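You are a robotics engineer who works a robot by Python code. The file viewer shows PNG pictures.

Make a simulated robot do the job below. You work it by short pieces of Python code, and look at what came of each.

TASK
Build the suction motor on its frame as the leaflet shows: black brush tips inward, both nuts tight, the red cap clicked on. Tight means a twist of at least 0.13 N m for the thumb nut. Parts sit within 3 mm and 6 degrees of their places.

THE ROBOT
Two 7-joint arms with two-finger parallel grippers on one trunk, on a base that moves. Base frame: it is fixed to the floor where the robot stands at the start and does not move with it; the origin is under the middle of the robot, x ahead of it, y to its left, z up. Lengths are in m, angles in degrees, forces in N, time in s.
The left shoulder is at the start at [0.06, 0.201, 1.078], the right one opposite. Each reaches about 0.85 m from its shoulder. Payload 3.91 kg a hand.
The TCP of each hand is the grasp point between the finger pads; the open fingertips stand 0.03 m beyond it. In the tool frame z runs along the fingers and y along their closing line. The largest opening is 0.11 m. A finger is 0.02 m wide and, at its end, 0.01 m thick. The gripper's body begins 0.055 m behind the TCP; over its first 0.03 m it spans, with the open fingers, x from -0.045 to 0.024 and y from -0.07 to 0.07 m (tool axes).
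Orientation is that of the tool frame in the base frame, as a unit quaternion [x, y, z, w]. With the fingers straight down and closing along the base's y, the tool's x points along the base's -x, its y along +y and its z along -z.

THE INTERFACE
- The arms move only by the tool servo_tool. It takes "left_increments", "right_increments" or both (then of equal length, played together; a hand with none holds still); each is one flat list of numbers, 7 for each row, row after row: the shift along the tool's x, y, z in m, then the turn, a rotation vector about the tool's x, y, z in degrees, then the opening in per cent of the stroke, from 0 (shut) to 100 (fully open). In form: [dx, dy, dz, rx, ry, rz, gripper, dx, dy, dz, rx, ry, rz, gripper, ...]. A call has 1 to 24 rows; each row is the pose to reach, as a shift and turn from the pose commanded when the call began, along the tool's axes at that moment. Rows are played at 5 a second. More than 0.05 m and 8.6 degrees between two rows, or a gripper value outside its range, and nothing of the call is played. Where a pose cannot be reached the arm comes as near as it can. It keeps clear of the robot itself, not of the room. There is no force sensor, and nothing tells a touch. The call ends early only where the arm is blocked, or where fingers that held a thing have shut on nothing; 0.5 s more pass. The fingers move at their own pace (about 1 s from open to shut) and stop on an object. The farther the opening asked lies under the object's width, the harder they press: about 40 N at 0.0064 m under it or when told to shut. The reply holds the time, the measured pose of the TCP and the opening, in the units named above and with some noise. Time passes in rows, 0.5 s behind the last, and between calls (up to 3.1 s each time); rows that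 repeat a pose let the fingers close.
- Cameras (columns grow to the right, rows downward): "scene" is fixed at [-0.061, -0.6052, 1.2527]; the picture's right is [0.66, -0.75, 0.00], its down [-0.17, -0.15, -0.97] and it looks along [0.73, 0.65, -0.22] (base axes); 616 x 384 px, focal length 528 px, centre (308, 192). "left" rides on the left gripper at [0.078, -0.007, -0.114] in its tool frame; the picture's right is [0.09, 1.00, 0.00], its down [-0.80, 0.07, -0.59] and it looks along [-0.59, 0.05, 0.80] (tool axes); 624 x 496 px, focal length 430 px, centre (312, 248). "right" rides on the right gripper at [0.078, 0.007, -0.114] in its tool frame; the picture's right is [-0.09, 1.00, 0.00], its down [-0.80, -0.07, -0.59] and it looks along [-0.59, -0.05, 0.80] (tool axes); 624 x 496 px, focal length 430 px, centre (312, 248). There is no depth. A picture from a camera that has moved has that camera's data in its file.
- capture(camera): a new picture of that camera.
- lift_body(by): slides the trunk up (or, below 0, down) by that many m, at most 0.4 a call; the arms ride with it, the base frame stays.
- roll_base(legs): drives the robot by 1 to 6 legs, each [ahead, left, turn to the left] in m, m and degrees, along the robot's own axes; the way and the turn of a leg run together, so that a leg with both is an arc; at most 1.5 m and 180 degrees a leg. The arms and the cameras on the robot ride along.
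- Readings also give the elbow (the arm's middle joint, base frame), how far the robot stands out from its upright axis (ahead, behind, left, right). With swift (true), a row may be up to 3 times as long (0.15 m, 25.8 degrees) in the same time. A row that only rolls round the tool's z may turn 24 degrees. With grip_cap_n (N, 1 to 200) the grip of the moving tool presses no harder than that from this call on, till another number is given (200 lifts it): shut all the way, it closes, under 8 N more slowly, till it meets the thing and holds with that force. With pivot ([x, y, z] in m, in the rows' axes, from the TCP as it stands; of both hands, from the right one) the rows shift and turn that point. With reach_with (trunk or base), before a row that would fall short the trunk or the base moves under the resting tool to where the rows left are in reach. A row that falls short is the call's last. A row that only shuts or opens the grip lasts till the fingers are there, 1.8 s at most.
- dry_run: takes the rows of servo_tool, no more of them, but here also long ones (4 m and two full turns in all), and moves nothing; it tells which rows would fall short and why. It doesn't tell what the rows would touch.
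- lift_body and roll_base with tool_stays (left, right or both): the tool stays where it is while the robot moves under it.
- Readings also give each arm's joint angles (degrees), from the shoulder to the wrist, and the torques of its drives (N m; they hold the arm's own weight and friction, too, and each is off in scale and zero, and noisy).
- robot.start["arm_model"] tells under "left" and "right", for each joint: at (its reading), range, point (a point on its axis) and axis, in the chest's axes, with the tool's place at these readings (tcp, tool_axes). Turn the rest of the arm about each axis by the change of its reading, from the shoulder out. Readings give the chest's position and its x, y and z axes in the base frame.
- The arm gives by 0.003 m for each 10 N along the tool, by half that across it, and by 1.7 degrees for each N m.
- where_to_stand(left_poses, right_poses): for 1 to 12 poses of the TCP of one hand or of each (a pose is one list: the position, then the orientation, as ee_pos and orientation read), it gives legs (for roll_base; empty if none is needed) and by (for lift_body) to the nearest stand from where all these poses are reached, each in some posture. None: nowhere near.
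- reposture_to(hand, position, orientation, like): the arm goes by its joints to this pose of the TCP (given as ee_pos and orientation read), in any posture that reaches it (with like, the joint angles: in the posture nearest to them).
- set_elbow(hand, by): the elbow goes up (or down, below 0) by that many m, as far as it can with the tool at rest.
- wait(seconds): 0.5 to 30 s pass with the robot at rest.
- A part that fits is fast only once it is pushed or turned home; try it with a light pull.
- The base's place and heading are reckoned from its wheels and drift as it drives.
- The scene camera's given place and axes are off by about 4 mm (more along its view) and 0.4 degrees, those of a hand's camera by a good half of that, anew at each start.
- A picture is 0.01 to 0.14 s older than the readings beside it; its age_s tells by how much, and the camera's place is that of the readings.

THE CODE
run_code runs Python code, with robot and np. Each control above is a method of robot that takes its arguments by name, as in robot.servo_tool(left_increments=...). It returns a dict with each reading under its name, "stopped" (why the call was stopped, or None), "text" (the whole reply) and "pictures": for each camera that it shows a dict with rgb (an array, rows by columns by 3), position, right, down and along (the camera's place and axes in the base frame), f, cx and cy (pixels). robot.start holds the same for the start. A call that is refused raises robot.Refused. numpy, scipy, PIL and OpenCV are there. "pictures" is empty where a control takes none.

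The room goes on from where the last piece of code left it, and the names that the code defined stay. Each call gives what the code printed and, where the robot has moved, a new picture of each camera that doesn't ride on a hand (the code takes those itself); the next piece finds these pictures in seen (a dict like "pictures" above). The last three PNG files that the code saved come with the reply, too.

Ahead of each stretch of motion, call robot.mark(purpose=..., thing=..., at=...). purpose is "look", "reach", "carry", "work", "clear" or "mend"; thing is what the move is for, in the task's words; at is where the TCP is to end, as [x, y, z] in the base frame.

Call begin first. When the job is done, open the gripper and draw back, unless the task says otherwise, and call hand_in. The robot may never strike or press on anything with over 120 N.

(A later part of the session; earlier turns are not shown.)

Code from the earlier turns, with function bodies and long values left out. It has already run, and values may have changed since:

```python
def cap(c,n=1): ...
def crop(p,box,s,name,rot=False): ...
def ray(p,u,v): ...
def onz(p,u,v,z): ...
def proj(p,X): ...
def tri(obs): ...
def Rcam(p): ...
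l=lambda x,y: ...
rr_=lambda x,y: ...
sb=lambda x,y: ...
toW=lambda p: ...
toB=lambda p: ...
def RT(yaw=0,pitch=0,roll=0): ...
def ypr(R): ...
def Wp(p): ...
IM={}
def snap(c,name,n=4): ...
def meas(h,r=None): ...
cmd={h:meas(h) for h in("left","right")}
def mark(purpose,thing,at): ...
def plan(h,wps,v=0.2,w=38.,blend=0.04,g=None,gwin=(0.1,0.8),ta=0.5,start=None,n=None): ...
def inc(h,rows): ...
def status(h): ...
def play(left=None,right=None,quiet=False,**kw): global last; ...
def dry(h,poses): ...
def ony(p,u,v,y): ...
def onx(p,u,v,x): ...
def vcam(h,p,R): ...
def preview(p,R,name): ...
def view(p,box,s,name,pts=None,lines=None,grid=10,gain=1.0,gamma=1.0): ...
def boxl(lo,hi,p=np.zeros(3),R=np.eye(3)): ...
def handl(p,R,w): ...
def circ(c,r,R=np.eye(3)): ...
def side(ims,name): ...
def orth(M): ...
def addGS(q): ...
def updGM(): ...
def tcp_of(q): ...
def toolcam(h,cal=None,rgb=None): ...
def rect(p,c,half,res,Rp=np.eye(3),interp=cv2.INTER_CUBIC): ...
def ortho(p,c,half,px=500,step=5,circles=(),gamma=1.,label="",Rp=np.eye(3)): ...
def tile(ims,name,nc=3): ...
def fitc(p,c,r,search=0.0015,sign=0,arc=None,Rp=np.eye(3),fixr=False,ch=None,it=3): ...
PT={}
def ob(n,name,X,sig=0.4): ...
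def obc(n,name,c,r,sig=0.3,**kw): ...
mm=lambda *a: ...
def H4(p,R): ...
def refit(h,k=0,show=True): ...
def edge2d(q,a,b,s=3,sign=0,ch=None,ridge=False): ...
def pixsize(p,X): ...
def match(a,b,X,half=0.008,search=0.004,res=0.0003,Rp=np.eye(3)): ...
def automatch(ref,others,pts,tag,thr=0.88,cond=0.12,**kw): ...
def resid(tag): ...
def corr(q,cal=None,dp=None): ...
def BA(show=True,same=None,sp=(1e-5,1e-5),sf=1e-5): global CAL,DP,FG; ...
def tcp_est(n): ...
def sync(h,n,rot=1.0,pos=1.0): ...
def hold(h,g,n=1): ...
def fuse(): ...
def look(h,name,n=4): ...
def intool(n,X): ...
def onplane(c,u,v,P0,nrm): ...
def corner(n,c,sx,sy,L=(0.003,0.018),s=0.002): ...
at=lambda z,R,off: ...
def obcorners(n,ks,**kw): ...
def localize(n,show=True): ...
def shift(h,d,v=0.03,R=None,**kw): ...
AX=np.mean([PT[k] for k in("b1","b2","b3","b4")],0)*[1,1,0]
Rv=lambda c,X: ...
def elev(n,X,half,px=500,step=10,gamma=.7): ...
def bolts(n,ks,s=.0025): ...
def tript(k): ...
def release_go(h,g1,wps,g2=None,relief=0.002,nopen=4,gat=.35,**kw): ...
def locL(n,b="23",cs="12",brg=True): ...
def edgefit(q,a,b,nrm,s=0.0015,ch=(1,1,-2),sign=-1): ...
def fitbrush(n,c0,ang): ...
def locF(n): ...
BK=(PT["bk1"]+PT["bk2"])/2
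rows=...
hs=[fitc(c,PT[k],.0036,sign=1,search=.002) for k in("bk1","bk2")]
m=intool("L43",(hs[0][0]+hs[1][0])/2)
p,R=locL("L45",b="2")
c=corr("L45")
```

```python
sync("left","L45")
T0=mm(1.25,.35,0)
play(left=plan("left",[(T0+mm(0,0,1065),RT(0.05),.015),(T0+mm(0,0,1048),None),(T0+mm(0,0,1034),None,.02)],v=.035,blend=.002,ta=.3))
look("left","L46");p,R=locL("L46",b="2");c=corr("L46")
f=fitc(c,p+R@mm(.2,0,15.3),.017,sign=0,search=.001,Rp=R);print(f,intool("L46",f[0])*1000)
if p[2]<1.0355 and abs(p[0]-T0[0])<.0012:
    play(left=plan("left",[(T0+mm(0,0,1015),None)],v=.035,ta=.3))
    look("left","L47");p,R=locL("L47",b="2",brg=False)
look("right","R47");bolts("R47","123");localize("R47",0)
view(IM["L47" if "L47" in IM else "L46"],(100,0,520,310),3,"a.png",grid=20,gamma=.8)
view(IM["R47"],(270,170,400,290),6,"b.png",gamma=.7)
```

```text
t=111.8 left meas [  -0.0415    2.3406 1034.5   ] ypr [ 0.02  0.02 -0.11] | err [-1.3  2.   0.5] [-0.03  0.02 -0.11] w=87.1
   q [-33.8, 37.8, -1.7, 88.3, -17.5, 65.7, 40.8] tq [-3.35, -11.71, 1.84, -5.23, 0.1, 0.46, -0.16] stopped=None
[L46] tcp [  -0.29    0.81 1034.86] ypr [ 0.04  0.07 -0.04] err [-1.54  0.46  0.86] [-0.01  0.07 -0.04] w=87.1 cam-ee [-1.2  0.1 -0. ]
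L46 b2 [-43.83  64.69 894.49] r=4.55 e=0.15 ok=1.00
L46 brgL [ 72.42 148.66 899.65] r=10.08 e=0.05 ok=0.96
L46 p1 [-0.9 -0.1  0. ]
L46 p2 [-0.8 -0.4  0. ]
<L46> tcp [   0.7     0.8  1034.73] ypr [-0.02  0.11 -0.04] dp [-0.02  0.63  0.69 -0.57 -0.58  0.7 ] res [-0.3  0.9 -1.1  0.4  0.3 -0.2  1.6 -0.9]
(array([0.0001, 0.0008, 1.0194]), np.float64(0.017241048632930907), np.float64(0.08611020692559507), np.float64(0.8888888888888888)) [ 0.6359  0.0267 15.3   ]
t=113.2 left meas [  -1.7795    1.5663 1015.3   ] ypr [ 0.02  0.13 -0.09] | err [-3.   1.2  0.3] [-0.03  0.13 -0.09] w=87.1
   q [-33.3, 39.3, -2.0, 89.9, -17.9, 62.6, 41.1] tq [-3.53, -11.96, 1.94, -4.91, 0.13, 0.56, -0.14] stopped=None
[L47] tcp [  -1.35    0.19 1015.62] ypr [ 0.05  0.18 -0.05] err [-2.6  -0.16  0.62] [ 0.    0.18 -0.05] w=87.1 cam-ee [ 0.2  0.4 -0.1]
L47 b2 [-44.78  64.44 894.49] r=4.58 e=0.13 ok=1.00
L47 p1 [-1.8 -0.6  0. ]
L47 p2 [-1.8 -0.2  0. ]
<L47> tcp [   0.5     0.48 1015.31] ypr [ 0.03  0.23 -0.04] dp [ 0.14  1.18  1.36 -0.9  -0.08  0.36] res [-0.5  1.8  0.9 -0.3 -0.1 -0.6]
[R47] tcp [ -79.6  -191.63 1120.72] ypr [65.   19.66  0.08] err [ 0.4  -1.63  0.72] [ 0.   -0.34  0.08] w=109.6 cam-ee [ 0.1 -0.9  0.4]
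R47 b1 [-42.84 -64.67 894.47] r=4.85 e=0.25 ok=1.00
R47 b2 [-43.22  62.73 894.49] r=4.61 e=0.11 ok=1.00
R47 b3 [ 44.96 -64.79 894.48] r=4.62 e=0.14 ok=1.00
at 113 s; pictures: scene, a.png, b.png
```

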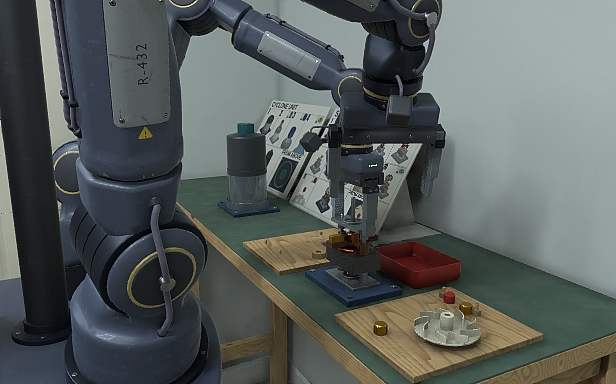

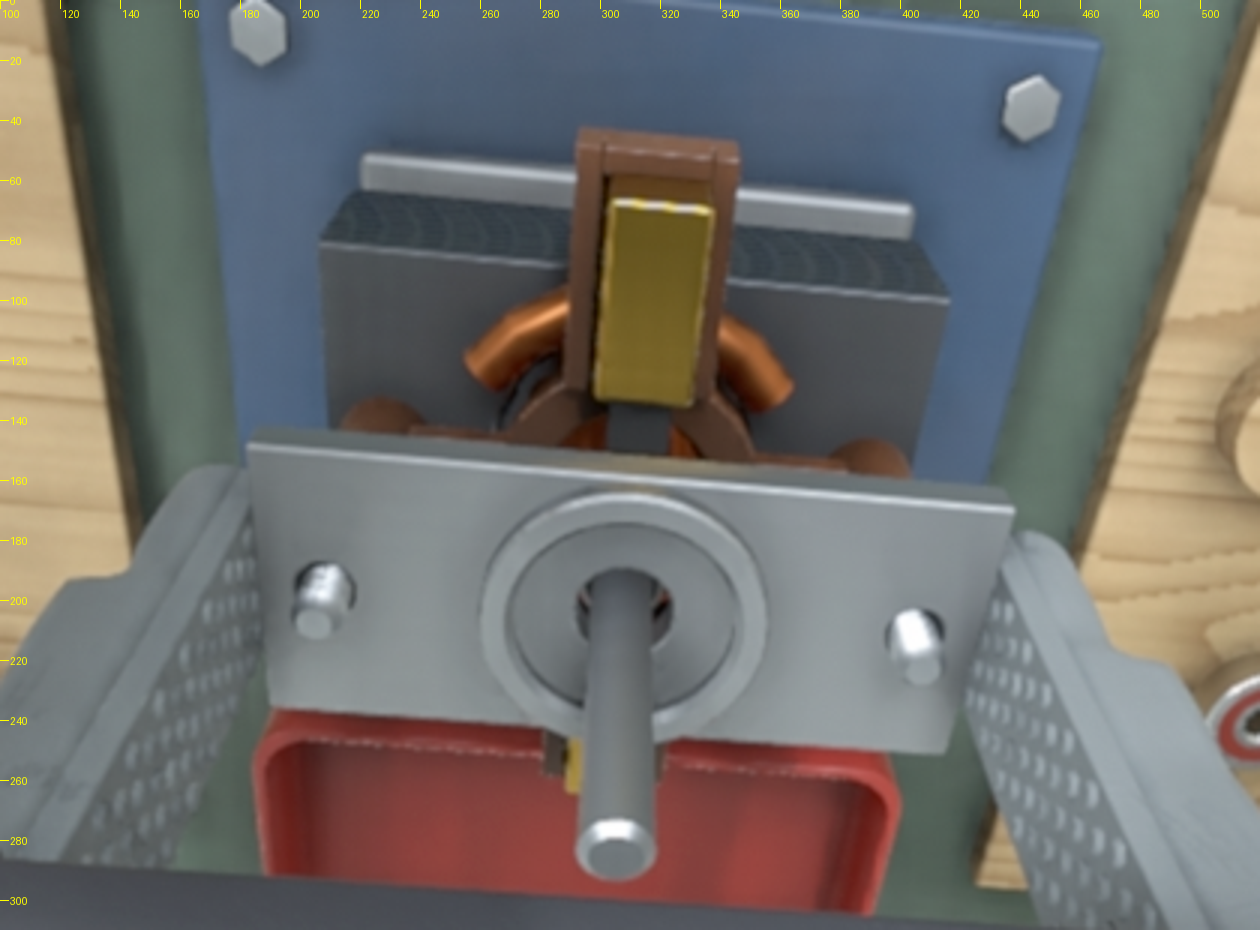

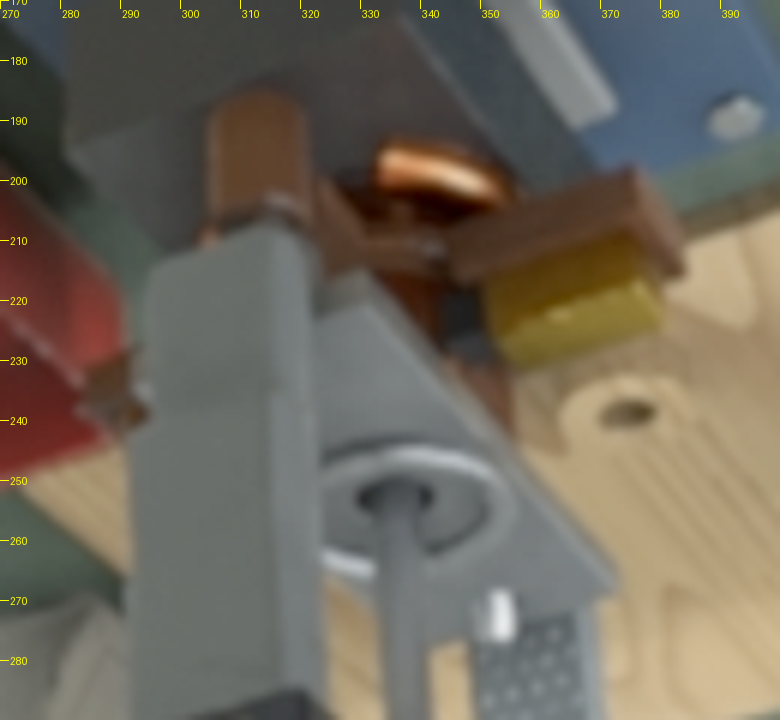

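```python
p0=cmd["left"][0]
play(left=plan("left",[(p0+mm(.8,0,-1.5),None),(p0+mm(1.0,0,-7.2),None)],v=.012,blend=.001,ta=.3))
look("left","L48");p,R=locL("L48",b="12",brg=False);c=corr("L48")
f=fitc(c,p+R@mm(.2,0,15.3),.017,sign=0,search=.001,Rp=R);print(f,intool("L48",f[0])*1000)
look("right","R48");bolts("R48","123");localize("R48",0);snap("scene","S48")
view(IM["L48"],(100,0,520,310),3,"a.png",grid=20,gamma=.8)
tile([view(IM["R48"],(270,170,400,290),6,None,gamma=.7),view(IM["S48"],(315,200,395,280),9,None,gamma=.7)],"b.png")
```

```text
t=114.3 left meas [   0.1735    1.7804 1008.6   ] ypr [-0.2  -0.04  0.23] | err [-2.1  1.4  0.8] [-0.25 -0.04  0.23] w=87.1
   q [-33.2, 40.0, -2.1, 90.1, -18.0, 62.0, 41.0] tq [-3.59, -12.59, 1.55, -5.94, -0.02, -0.01, -0.09] stopped=None
[L48] tcp [  -0.33    0.3  1009.07] ypr [-0.14 -0.09  0.22] err [-2.58 -0.05  1.27] [-0.19 -0.09  0.22] w=87.1 cam-ee [-1.6  0.1  0.2]
L48 b1 [-44.14 -63.33 894.47] r=4.54 e=0.12 ok=1.00
L48 b2 [-44.12  64.65 894.49] r=4.61 e=0.13 ok=1.00
L48 p1 [-1.4 -0.2  0. ]
L48 p2 [-1.2  0.   0. ]
<L48> tcp [   1.      0.35 1009.03] ypr [-0.15 -0.04  0.22] dp [-0.05  0.95  0.82 -0.72 -0.07 -0.  ] res [-0.1  0.3 -0.4  1.   0.5 -0.   0.  -0.9]
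(array([0.0003, 0.0005, 0.9937]), np.float64(0.017215868734369047), np.float64(0.09555748171014705), np.float64(0.9222222222222223)) [ 0.6644  0.0729 15.3   ]
[R48] tcp [ -79.75 -191.65 1120.84] ypr [65.01 19.66  0.07] err [ 0.25 -1.65  0.84] [ 0.01 -0.34  0.07] w=109.6 cam-ee [-0.  -0.8  0.4]
R48 b1 [-43.24 -64.72 894.47] r=4.55 e=0.21 ok=1.00
R48 b2 [-42.78  62.82 894.49] r=4.60 e=0.10 ok=1.00
R48 b3 [ 44.91 -64.87 894.48] r=4.68 e=0.20 ok=1.00
at 114 s; pictures: scene, a.png, b.png
```

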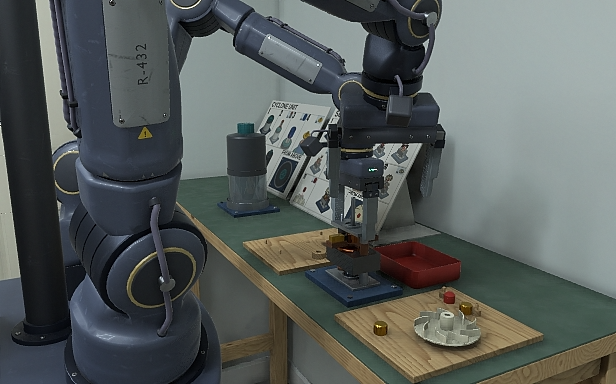

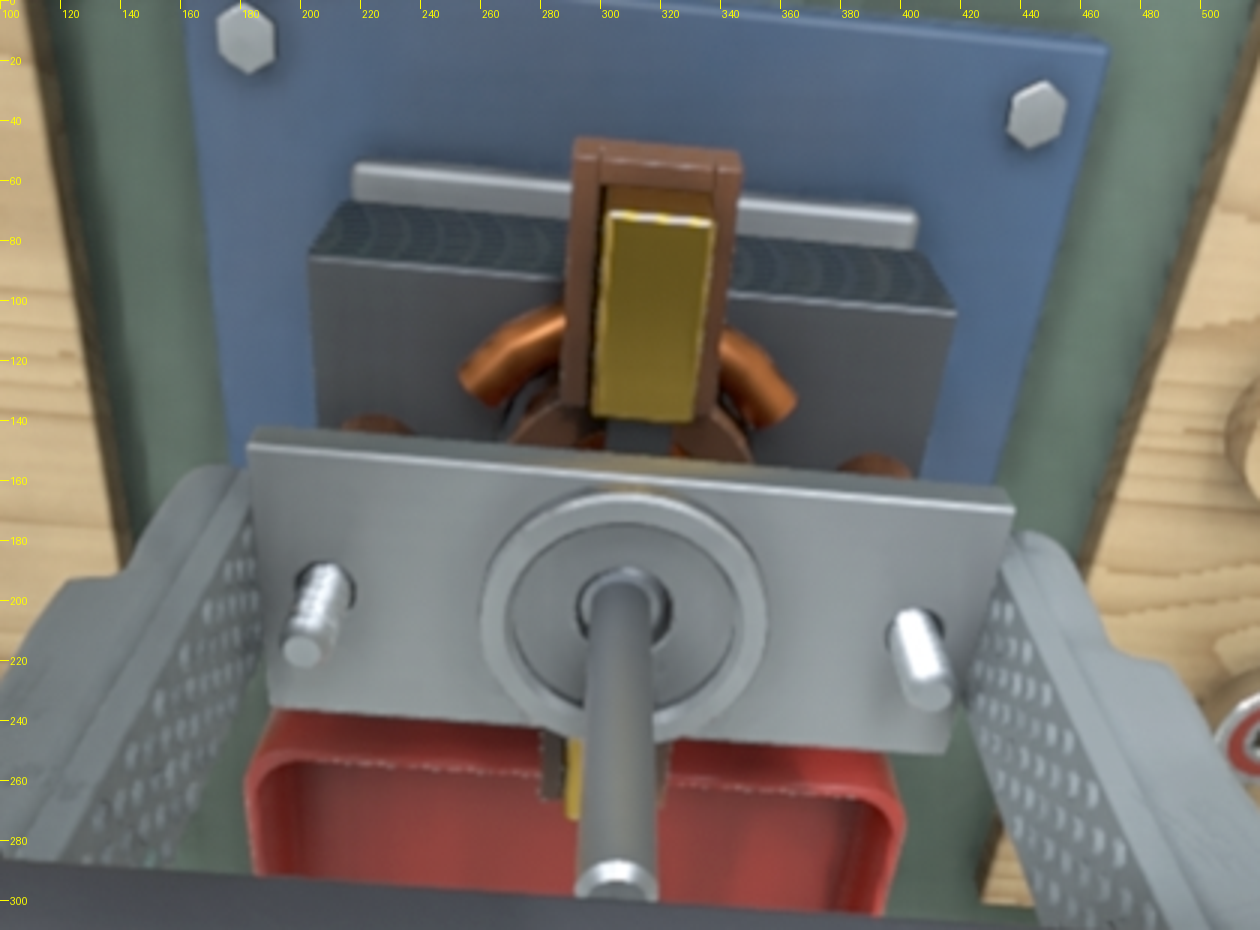

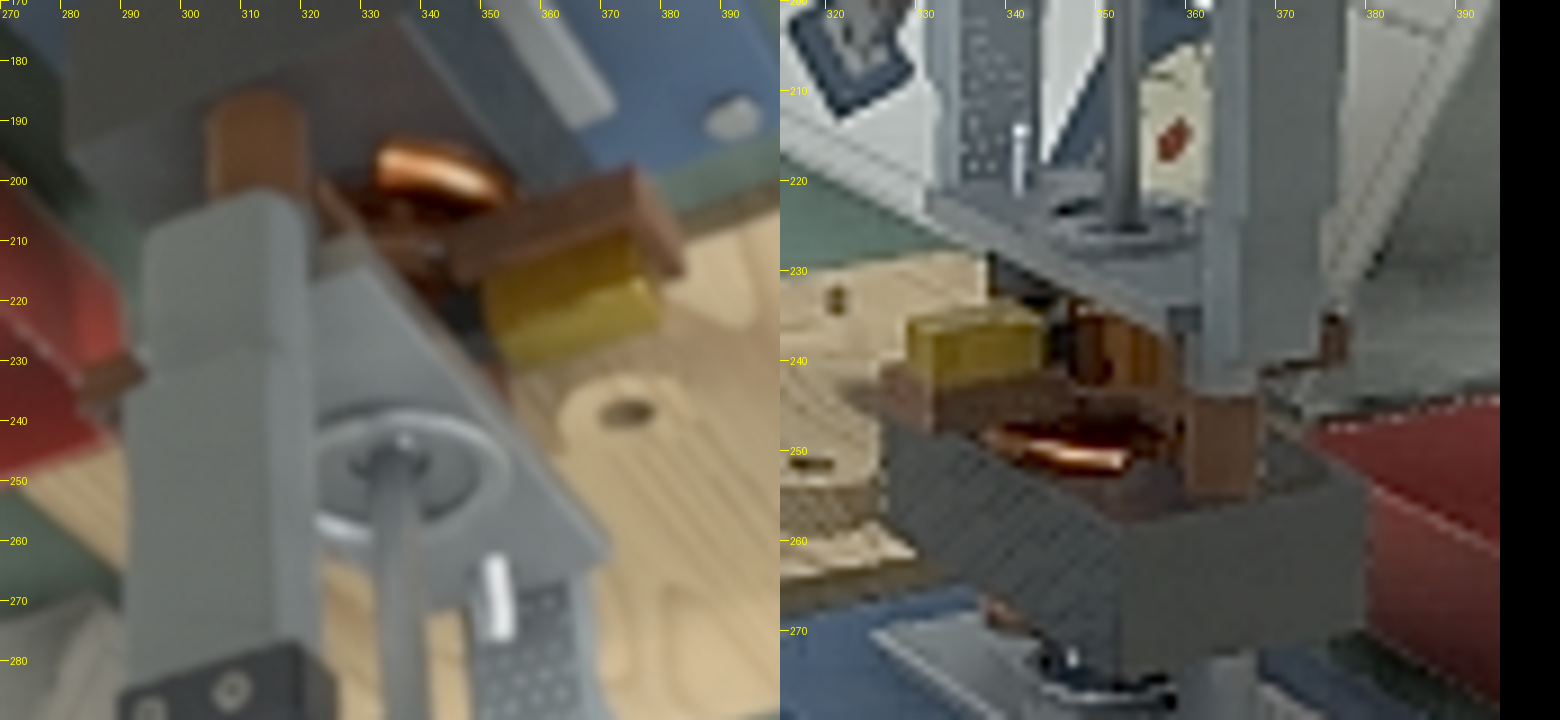

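```python
for n,u,v in[("R3",827/2.4,553/2.4),("L20",147/2.4,383/2.4),("R17",272/2.4,157/2.4),("L26",64/2.4,461/2.4)]:
    print(n,onz(corr(n),u,v,.9037)*1000)
tile([ortho(corr(n),mm(88,-192,903.7),.022,380,5,label=n,gamma=.8) for n in("R3","L20","R17","R14")]+
     [ortho(corr(n),mm(-68,-180,903.7),.022,380,5,label=n,gamma=.8) for n in("R2","R11","R12","L3")]+
     [ortho(corr(n),mm(90,-140,903.7),.022,380,5,label=n,gamma=.8) for n in("R12","L20","R17","L39")],"a.png",4)
tile([elev("S48",mm(-68,-180,900),(.02,.02),500,5),elev("S48",mm(84,-188,900),(.02,.02),500,5),elev("S48",mm(88,-146,900),(.02,.02),500,5)],"b.png")
r=dry("right",[(mm(-68,-180,1000),RT(130)),(mm(-68,-180,927),RT(130)),(mm(1.4,36.7,1050),RT(200)),(mm(1.4,36.7,1028),RT(200)),(mm(1.4,36.7,1028),RT(100)),(mm(1.4,36.7,1028),RT(0)),(mm(1.4,36.7,1028),RT(-110))]);print(r)
```

```text
R3 [  86.6146 -188.7079  903.7   ]
L20 [  84.9136 -187.5961  903.7   ]
R17 [  85.1906 -189.1669  903.7   ]
L26 [  84.4086 -187.1931  903.7   ]
right hand would fall short: row 3, 4, 5, 6, 7 (row 3: the arm would meet the other arm; short by 0.124 m and 34.0 degrees; no clear posture reaches the last pose from here; it does with the base -0.071 m ahead and 0.071 to the left; with reach_with the robot looks for a place from which the rows are in reach)
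{'stopped': None, 'text': 'right hand would fall short: row 3, 4, 5, 6, 7 (row 3: the arm would meet the other arm; short by 0.124 m and 34.0 degrees; no clear posture reaches the last pose from here; it does with the base -0.071 m ahead and 0.071 to the left; with reach_with the robot looks for a place from which the rows are in reach)', 'right hand would fall short': 'row 3, 4, 5, 6, 7 (row 3: the arm would meet the other arm; short by 0.124 m and 34.0 degrees; no clear posture reaches the last pose from here; it does with the base -0.071 m ahead and 0.071 to the left; with reach_with the robot looks for a place from which the rows are in reach)', 'pictures': {}}
at 114 s; pictures: scene, a.png, b.png
```

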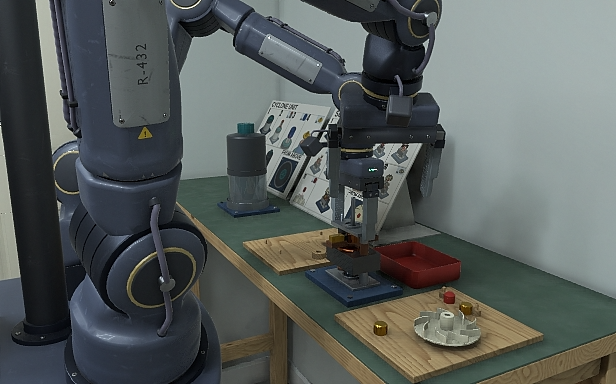

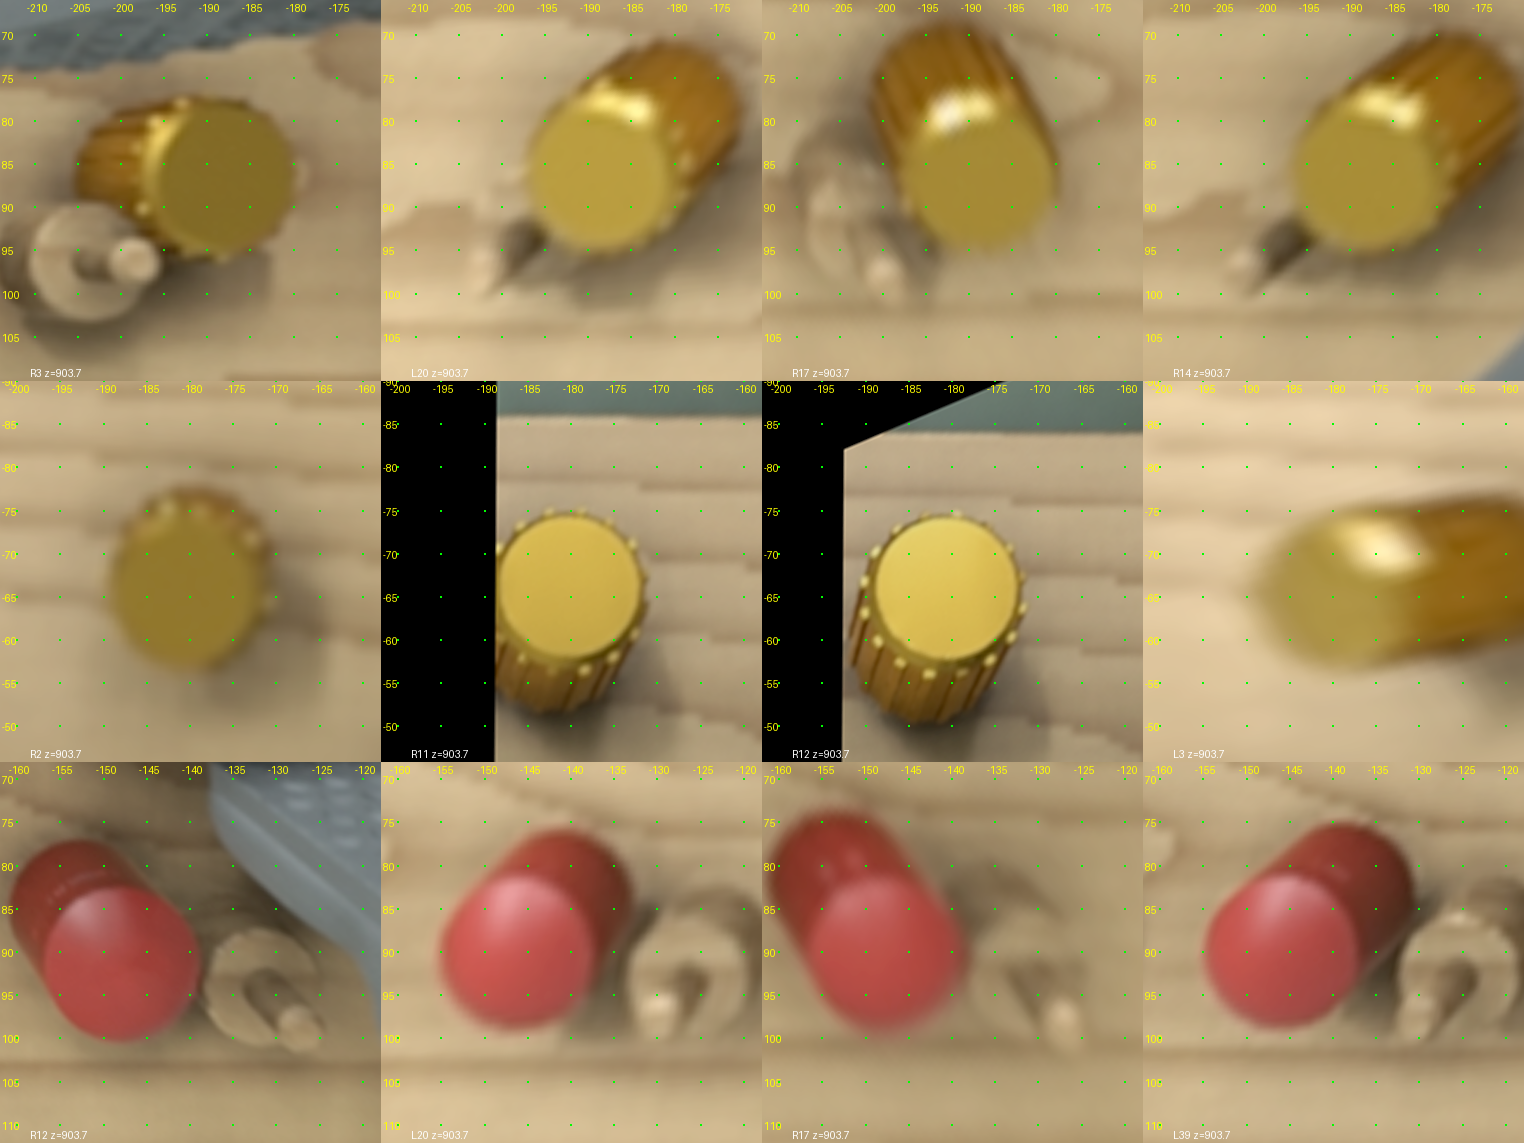

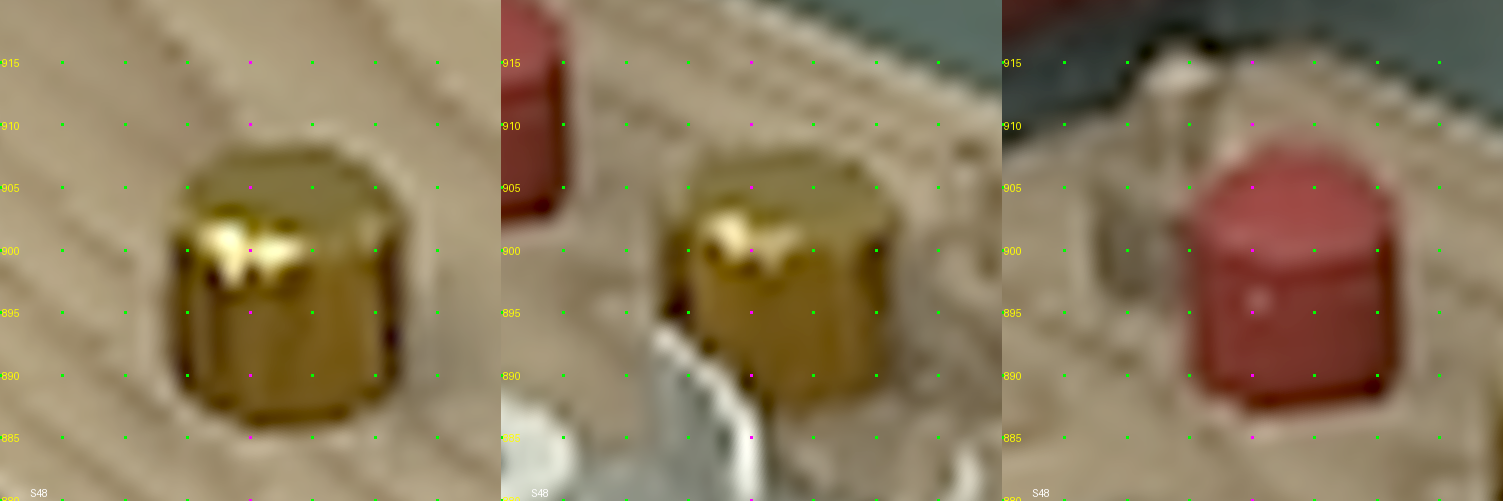

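```python
N1=mm(-66.2,-180.3,903.7);N2=mm(86.3,-188.3,903.7);CP=mm(89.8,-148,902.5)
sync("right","R48")
mark("reach","first thumb nut",N1+mm(0,0,23))
ll=release_go("left",.11,[(AX+mm(0,0,1095),None,.15),(mm(-35,110,1110),RT(-30,14)),(mm(-70,200,1085),RT(-68,36))],blend=[.018,.05],nopen=3,relief=.001)
rr=plan("right",[(N1+mm(0,0,110),RT(115)),(N1+mm(0,0,52),RT(130),.1)],blend=.03,g=.032,gwin=(0.05,1))
rr=hold("right",.11,max(0,len(ll)-len(rr)))+rr
print(len(ll),len(rr));play(left=ll,right=rr,grip_cap_n=200)
look("left","L49");look("right","R49")
view(IM["L49"],(0,0,624,330),2.4,"a.png",grid=20,gamma=.8);view(IM["R49"],(0,0,624,330),2.4,"b.png",grid=20,gamma=.8)
r=dry("right",[(mm(-68,-180,927),RT(130)),(mm(1.4,36.7,1090),RT(200)),(mm(1.4,36.7,1028),RT(200)),(mm(1.4,36.7,1028),RT(100)),(mm(1.4,36.7,1028),RT(0)),(mm(1.4,36.7,1028),RT(-110))])
```

```text
19 19
t=118.6 left meas [ -71.7711  202.3174 1085.9   ] ypr [-68.58  36.18   0.29] | err [-1.8  2.3  0.9] [-0.58  0.18  0.29] w=110.2
   q [-1.9, -0.5, -10.6, 116.6, 19.1, 54.6, -89.7] tq [-1.58, -5.03, 2.32, -6.29, 0.39, -0.07, -0.01] stopped=None
t=118.6 right meas [ -67.8566 -179.0072  954.4   ] ypr [129.97   0.2   -0.28] | err [-1.7  1.3 -1.3] [-0.03  0.2  -0.28] w=31.9
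   q [-8.6, 21.7, -1.0, 119.0, -27.6, 45.3, -101.3] tq [-3.36, -7.83, 1.91, -4.2, -0.06, -0.11, -0.02] stopped=None
[L49] tcp [ -70.76  201.57 1086.47] ypr [-68.49  36.2    0.32] err [-0.76  1.57  1.47] [-0.49  0.2   0.32] w=110.2 cam-ee [1.3 1.5 0.4]
[R49] tcp [ -65.96 -180.2   953.77] ypr [129.89   0.12  -0.23] err [ 0.24  0.1  -1.93] [-0.11  0.12 -0.23] w=31.9 cam-ee [-0.8  0.7 -0.1]
every row is in reach
at 119 s; pictures: scene, a.png, b.png
```

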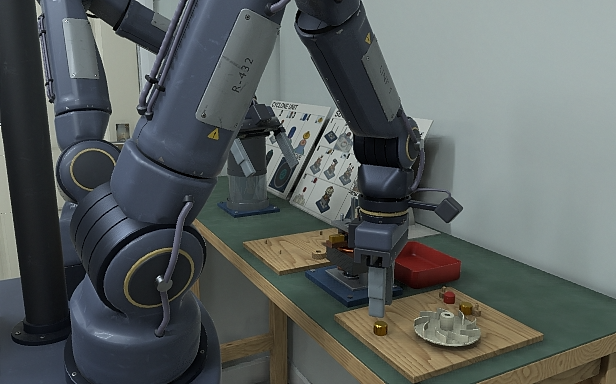

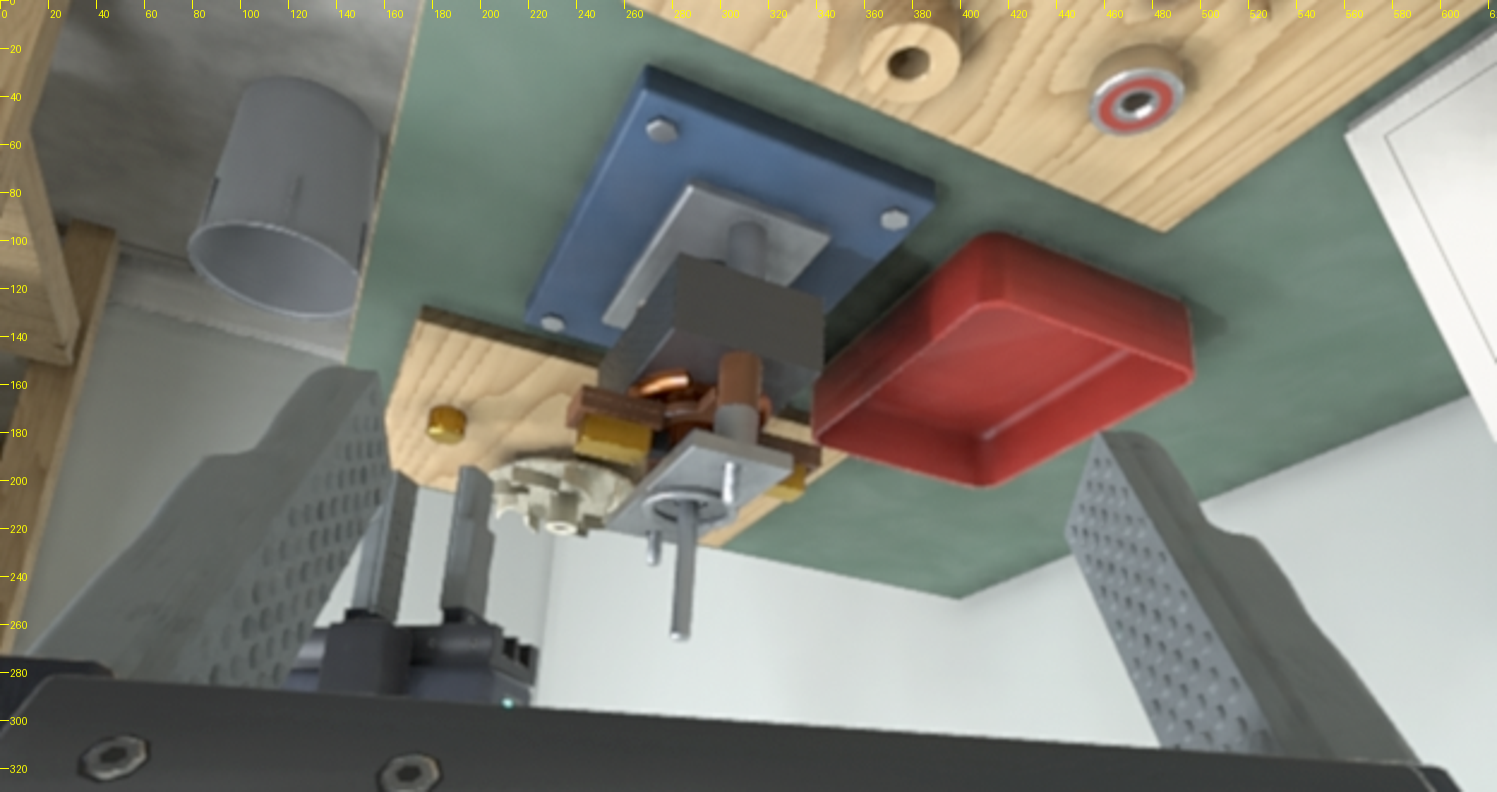

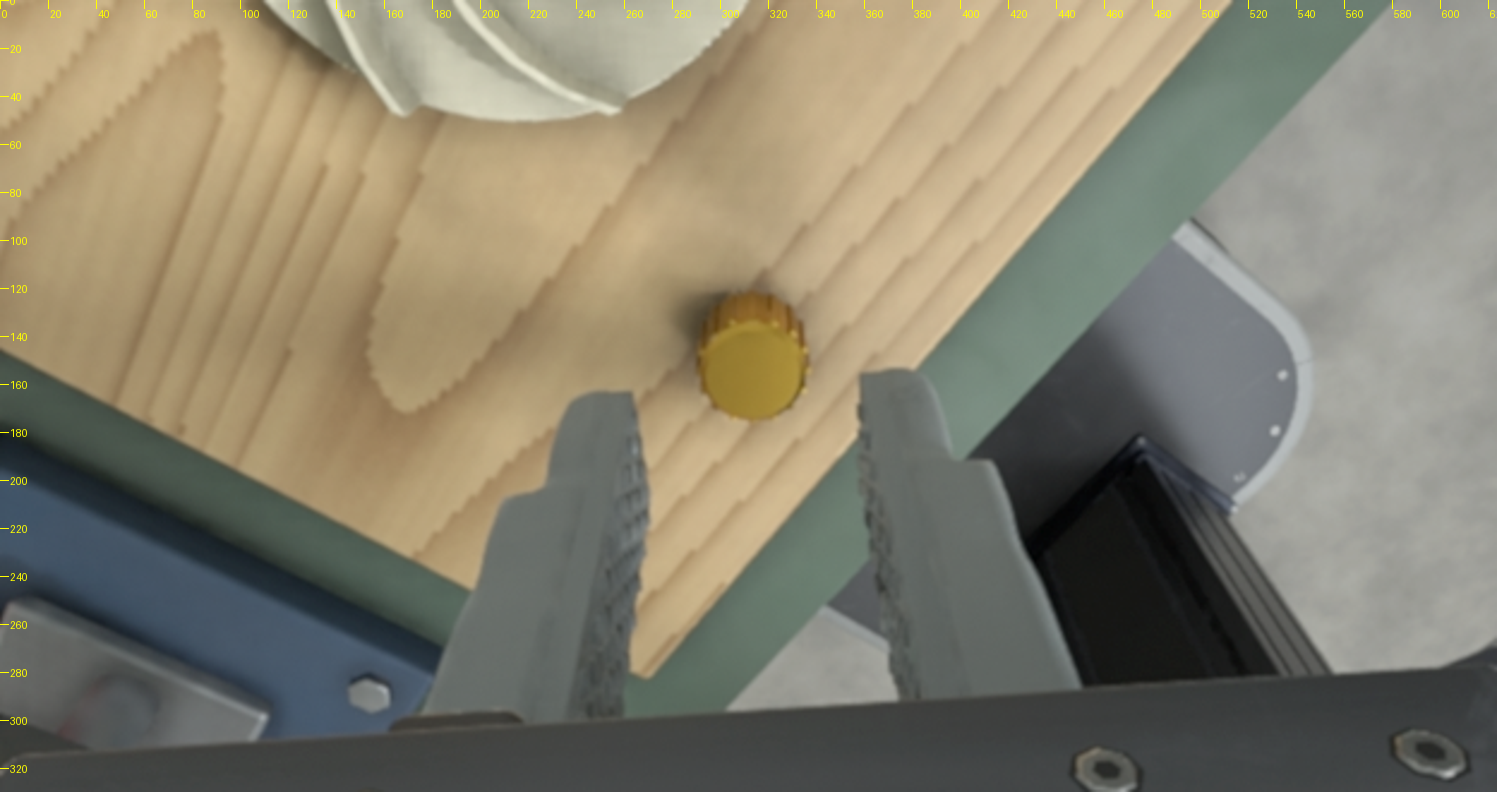

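```python
def locS(n,show=False):
    import io,contextlib
    with contextlib.redirect_stdout(io.StringIO()):
        bolts(n,"124",.003);obc(n,"sock",PT["sock"],.0059,sign=1,search=.002,sig=.5);obc(n,"brgL",PT["brgL"],.0102,sign=1,ch=[-1,1,1],search=.0025)
    return localize(n,show)
locS("L49",True)
PT["n1"]=N1.copy();PT["n2"]=N2.copy()
bolts("R49","1");obc("R49","n1",N1,.0082,sign=-1,ch=[0,1,-.5],search=.0012)
p,R=localize("R49")
f=fitc(corr("R49"),N1,.0082,sign=-1,ch=[0,1,-.5],search=.0012);print(f);N1=f[0]
sync("right","R49",rot=.6)
play(right=plan("right",[(N1+mm(0,0,22.3),RT(130))],v=.05,ta=.4))
p,R=look("right","R50")
f=fitc(corr("R50"),N1,.0082,sign=-1,ch=[0,1,-.5],search=.0018);print(f,intool("R50",f[0])*1000)
tile([view(IM["R50"],(220,110,400,270),4.5,None,grid=20),ortho(corr("R50"),f[0],.018,700,5,circles=[(f[0][0],f[0][1],f[1])])],"a.png")
```

```text
<L49> tcp [ -70.43  201.94 1085.8 ] ypr [-68.46  36.17   0.32] dp [ 0.42 -0.6   0.02  0.51  0.52 -0.09] res [-0.2 -0.1  1.2  0.6  0.4 -0.1  0.1 -0.3 -0.6 -0.5]
R49 b1 [-42.02 -65.74 894.47] r=4.54 e=0.14 ok=1.00
R49 n1 [ -66.19 -180.15  903.7 ] r=7.96 e=0.27 ok=0.62
<R49> tcp [ -65.78 -180.63  954.76] ypr [129.91   0.15  -0.25] dp [ 0.1   0.16 -1.07 -0.49 -0.07 -0.58] res [-0.2  6.2  0.2 -1.2]
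(array([-0.0663, -0.1801,  0.9037]), np.float64(0.008030150731154219), np.float64(0.24681923715147264), np.float64(0.6111111111111112))
t=120.0 right meas [ -69.637  -178.8337  928.4   ] ypr [129.8    0.07  -0.09] | err [-3.3  1.3  2.4] [-0.2   0.07 -0.09] w=31.9
   q [-8.1, 25.5, -2.2, 120.4, -29.9, 40.1, -99.4] tq [-3.84, -8.04, 1.63, -3.27, -0.1, -0.12, -0.04] stopped=None
[R50] tcp [ -67.41 -179.91  927.17] ypr [129.83   0.09  -0.14] err [-1.1   0.24  1.17] [-0.17  0.09 -0.14] w=31.9 cam-ee [-0.1  0.9 -1.2]
(array([-0.0655, -0.1814,  0.9037]), np.float64(0.008071079544174728), np.float64(0.06406047207360624), np.float64(0.7555555555555555)) [ 2.3509 -0.4576 23.472 ]
at 120 s; pictures: scene, a.png
```

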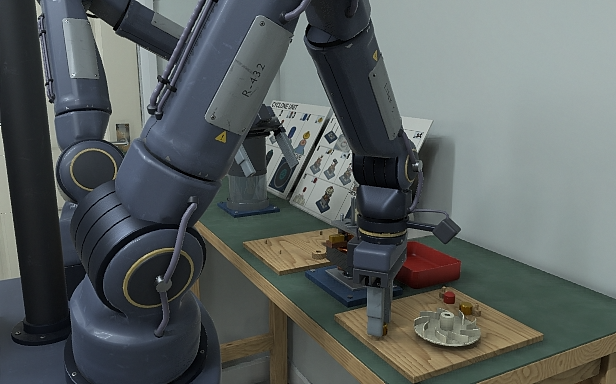

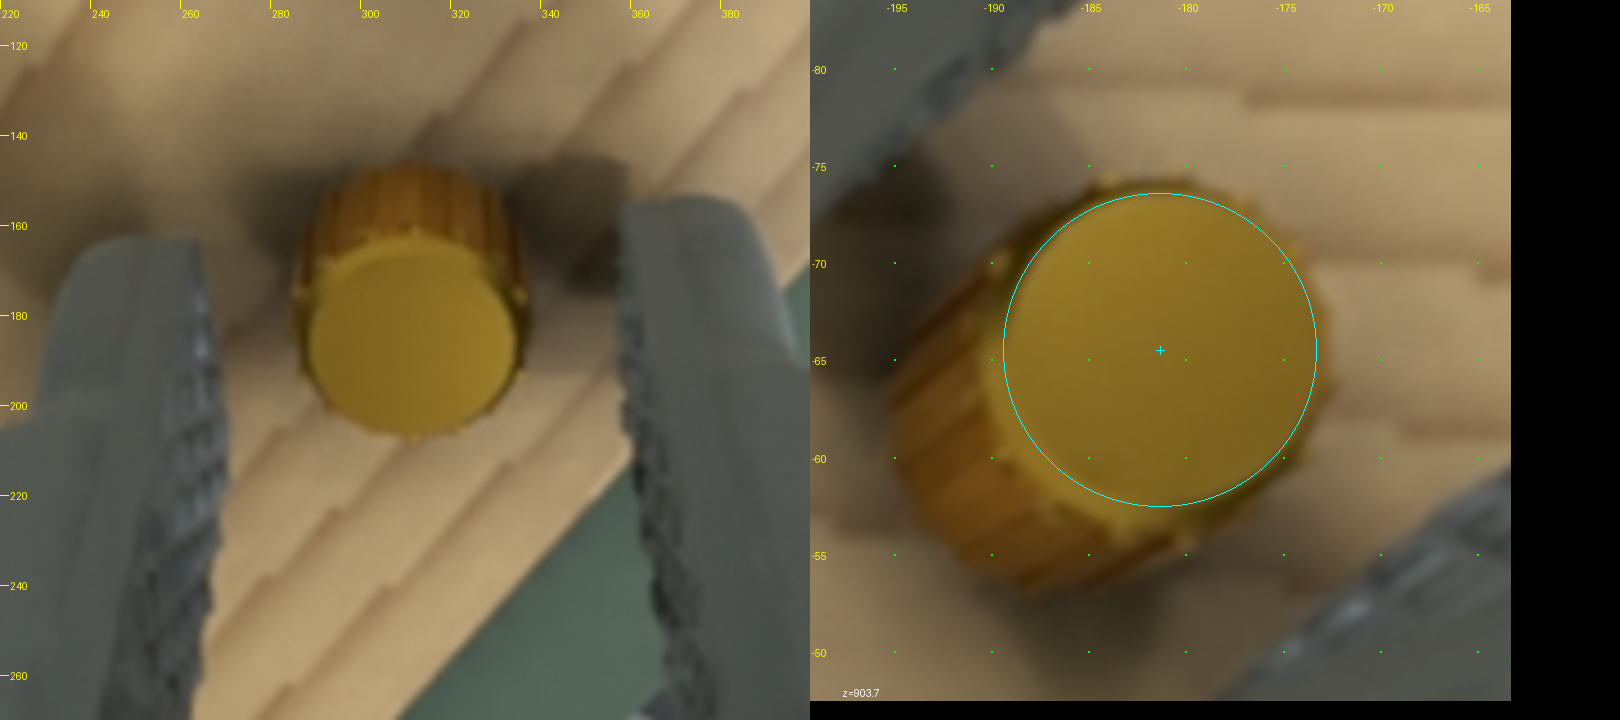

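```python
snap("scene","S50");look("left","L50");locS("L50")
def loctex(n,refs,pts,thr=.85,**kw):
    k=0
    for X in pts:
        for ref in refs:
            m=match(ref,n,X,**kw)
            if m and m[1]>thr and m[2]>.1:
                nm=f"_{n}_{k}";k+=1;PT[nm]=np.array(X);ob(n,nm,m[0],1.0);break
    print("tex",k)
gr2=[mm(x,y,889.7) for x in np.linspace(-95,133,24) for y in np.linspace(-286,-100,20)]
loctex("R49",["R11","R17","R2"],gr2);localize("R49")
loctex("R50",["R11","R17","R2"],gr2);obc("R50","n1",f[0],.0081,sign=-1,ch=[0,1,-.5],search=.0008);p,R=localize("R50")
f=fitc(corr("R50"),N1,.0081,sign=-1,ch=[0,1,-.5],search=.0012);print(f,intool("R50",f[0])*1000)
tile([view(corr("S50"),(355,285,405,345),11,None,lines=handl(p,R,.0319),gamma=.7),view(corr("L50"),(150,155,220,215),11,None,lines=handl(p,R,.0319)+[circ(PT["n1"],.009)],gamma=.7)],"a.png")
tile([ortho(corr(n),mm(-60,-130,889.7),(.05,.075),750,10,label=n) for n in("R49","R50","R2","R11")],"b.png",2)
```

```text
[L50] tcp [ -70.67  201.49 1086.48] ypr [-68.44  36.09   0.32] err [-0.67  1.49  1.48] [-0.44  0.09  0.32] w=110.2 cam-ee [1.4 1.5 0.4]
tex 28
<R49> tcp [ -66.4  -179.59  954.99] ypr [129.94   0.17  -0.28] dp [ 0.04  1.21 -0.55 -0.95 -0.2  -1.25] res [ -0.7   0.9   1.2 -11.2   0.2   0.2  -1.4   1.3   1.   -1.1  -0.8   0.7  -0.6   0.7  -0.6   0.5   0.3  -0.3   0.7   0.   -0.2   0.4  -0.    0.3   0.1   0.1
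   0.1   0.5  -0.4   0.4  -0.1   0.3  -0.    0.3   0.2  -0.3  -0.1   0.6   1.8 -10.9  -0.1   0.1  -0.1   0.2  -0.2   0.5  -0.2   0.5  -0.4   1.2  -0.1   0.5
  -0.2   0.5  -0.    0.6  -0.1   0.5  -0.6  -0.1]
tex 19
R50 n1 [ -65.53 -181.34  903.7 ] r=8.07 e=0.05 ok=0.70
<R50> tcp [ -67.64 -179.33  928.13] ypr [129.8    0.11  -0.14] dp [-0.09  1.01 -0.41 -0.31 -0.38  0.39] res [-2.4  1.7  0.3 -0.2 -0.3 -0.1 -0.2 -0.2 -0.  -0.3  0.1  0.  -0.6 -0.5 -0.3 -0.1 -0.1 -0.2  0.2 -0.6 -0.   0.3 -0.1 -0.3 -0.1 -0.3 -0.2  0.3 -0.2  0.3  0.2
 -0.6 -0.   0.4 -0.2  0.5  0.2 -1.8  0.8  0.9]
(array([-0.0661, -0.1803,  0.9037]), np.float64(0.008125148138192605), np.float64(0.05506431779746593), np.float64(0.7111111111111111)) [ 1.833  -0.503  24.4252]
at 120 s; pictures: a.png, b.png
```

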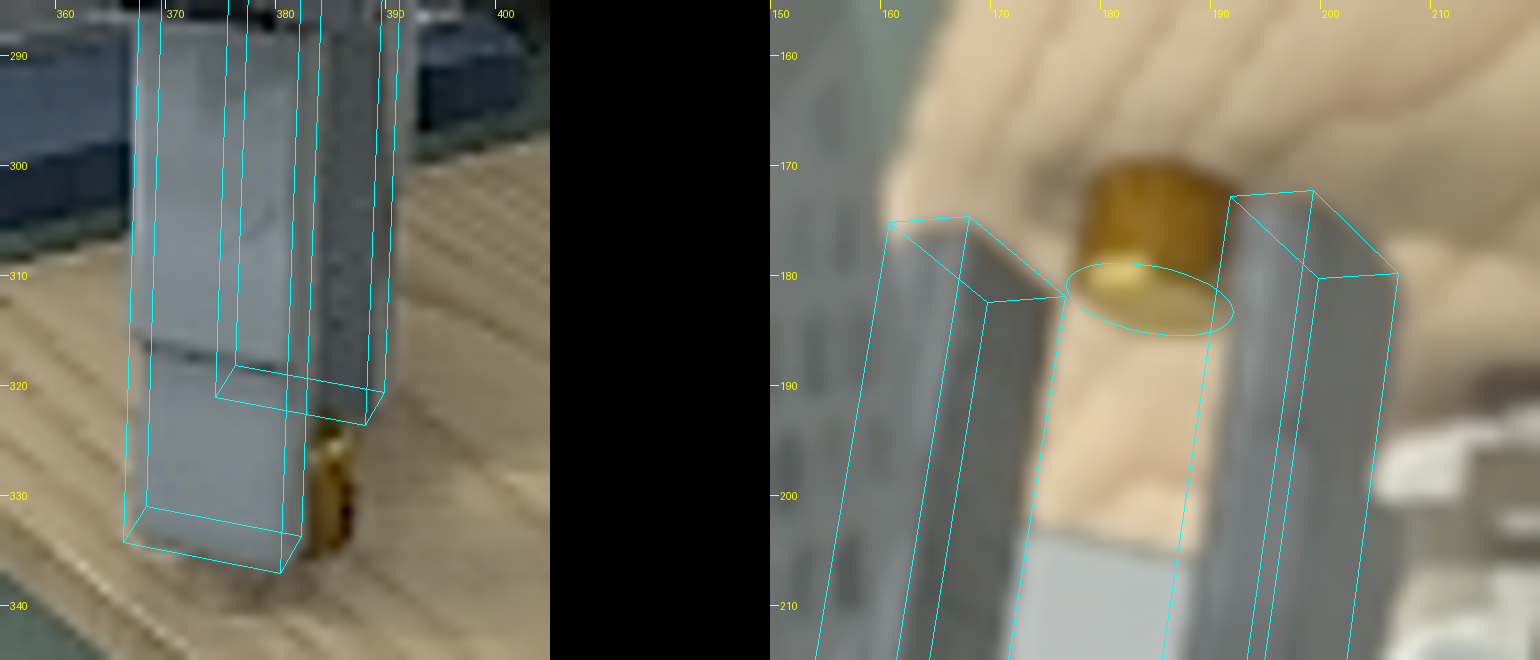

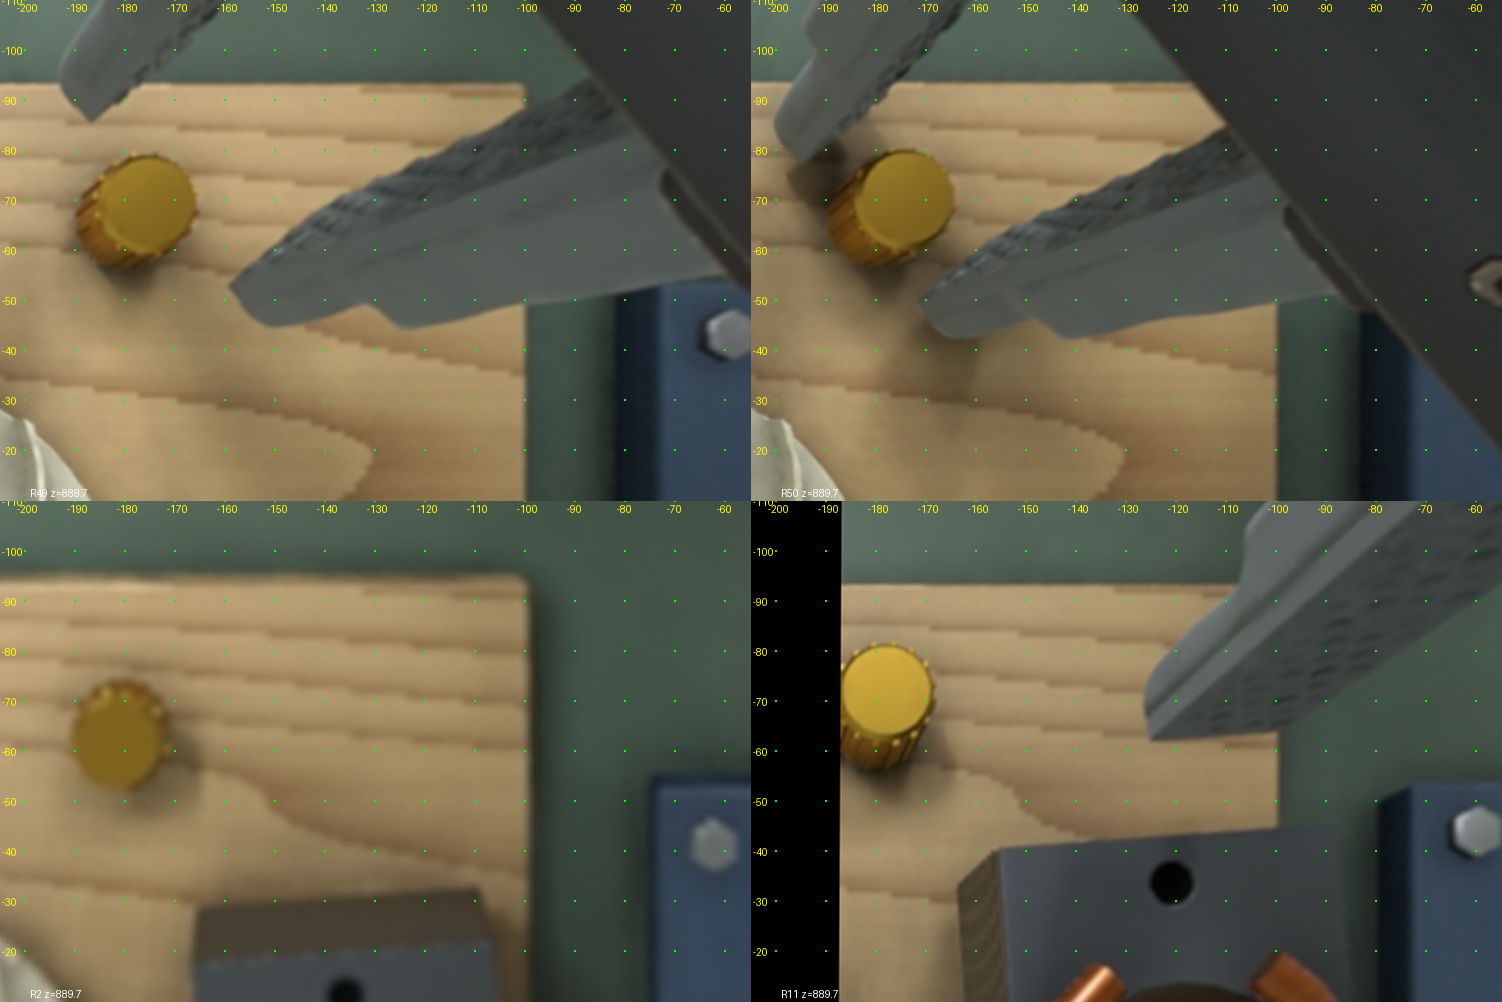

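```python
shift("right",mm(1.5,-1.0,-2.2),v=.012)
look("right","R51");loctex("R51",["R11","R17","R2"],gr2);p,R=localize("R51",0);print(p*1000)
def fitnut(n,c0,Rp=np.eye(3),arc=None):
    return fitc(corr(n),c0,.0081,sign=-1,ch=[0,1,-.5],search=.0011,Rp=Rp,arc=arc)
f=fitnut("R51",mm(-66.1,-180.3,903.7));m=intool("R51",f[0]);print(f,m*1000)
if abs(m[0])<.0007 and abs(m[1])<.0015 and f[2]<.12:
    play(right=hold("right",0.0),grip_cap_n=30)
    look("right","R52")
    view(IM["R52"],(220,110,400,270),4.5,"a.png",grid=20)
```

```text
t=120.9 right meas [ -66.3128 -178.8431  925.3   ] ypr [129.8    0.07  -0.09] | err [-1.5  2.3  1.5] [-0.2   0.07 -0.09] w=31.9
   q [-7.9, 26.0, -2.4, 120.0, -30.0, 39.8, -99.6] tq [-3.51, -8.34, 1.88, -3.9, -0.01, -0.05, -0.04] stopped=None
[R51] tcp [ -64.47 -180.57  924.52] ypr [129.81   0.09  -0.2 ] err [0.33 0.58 0.72] [-0.19  0.09 -0.2 ] w=31.9 cam-ee [-0.9 -0.4 -0.3]
tex 19
[ -65.4969 -180.1373  925.2534]
(array([-0.0659, -0.1804,  0.9037]), np.float64(0.008076773904857434), np.float64(0.05301627887438834), np.float64(0.7222222222222222)) [-0.0418  0.5327 21.5518]
t=122.2 right meas [ -66.6146 -179.1731  925.3   ] ypr [130.06  -0.32   0.05] | err [-1.8  2.   1.5] [ 0.06 -0.32  0.05] w=17.2
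   q [-8.3, 26.1, -2.5, 120.1, -30.5, 39.9, -99.1] tq [-3.92, -9.02, 1.99, -3.25, -0.06, -0.05, -0.06] stopped=None
[R52] tcp [ -64.75 -180.63  924.82] ypr [130.05  -0.28   0.04] err [0.05 0.51 1.02] [ 0.05 -0.28  0.04] w=17.2 cam-ee [-0.8  0.1  0.3]
at 122 s; pictures: scene, a.png
```

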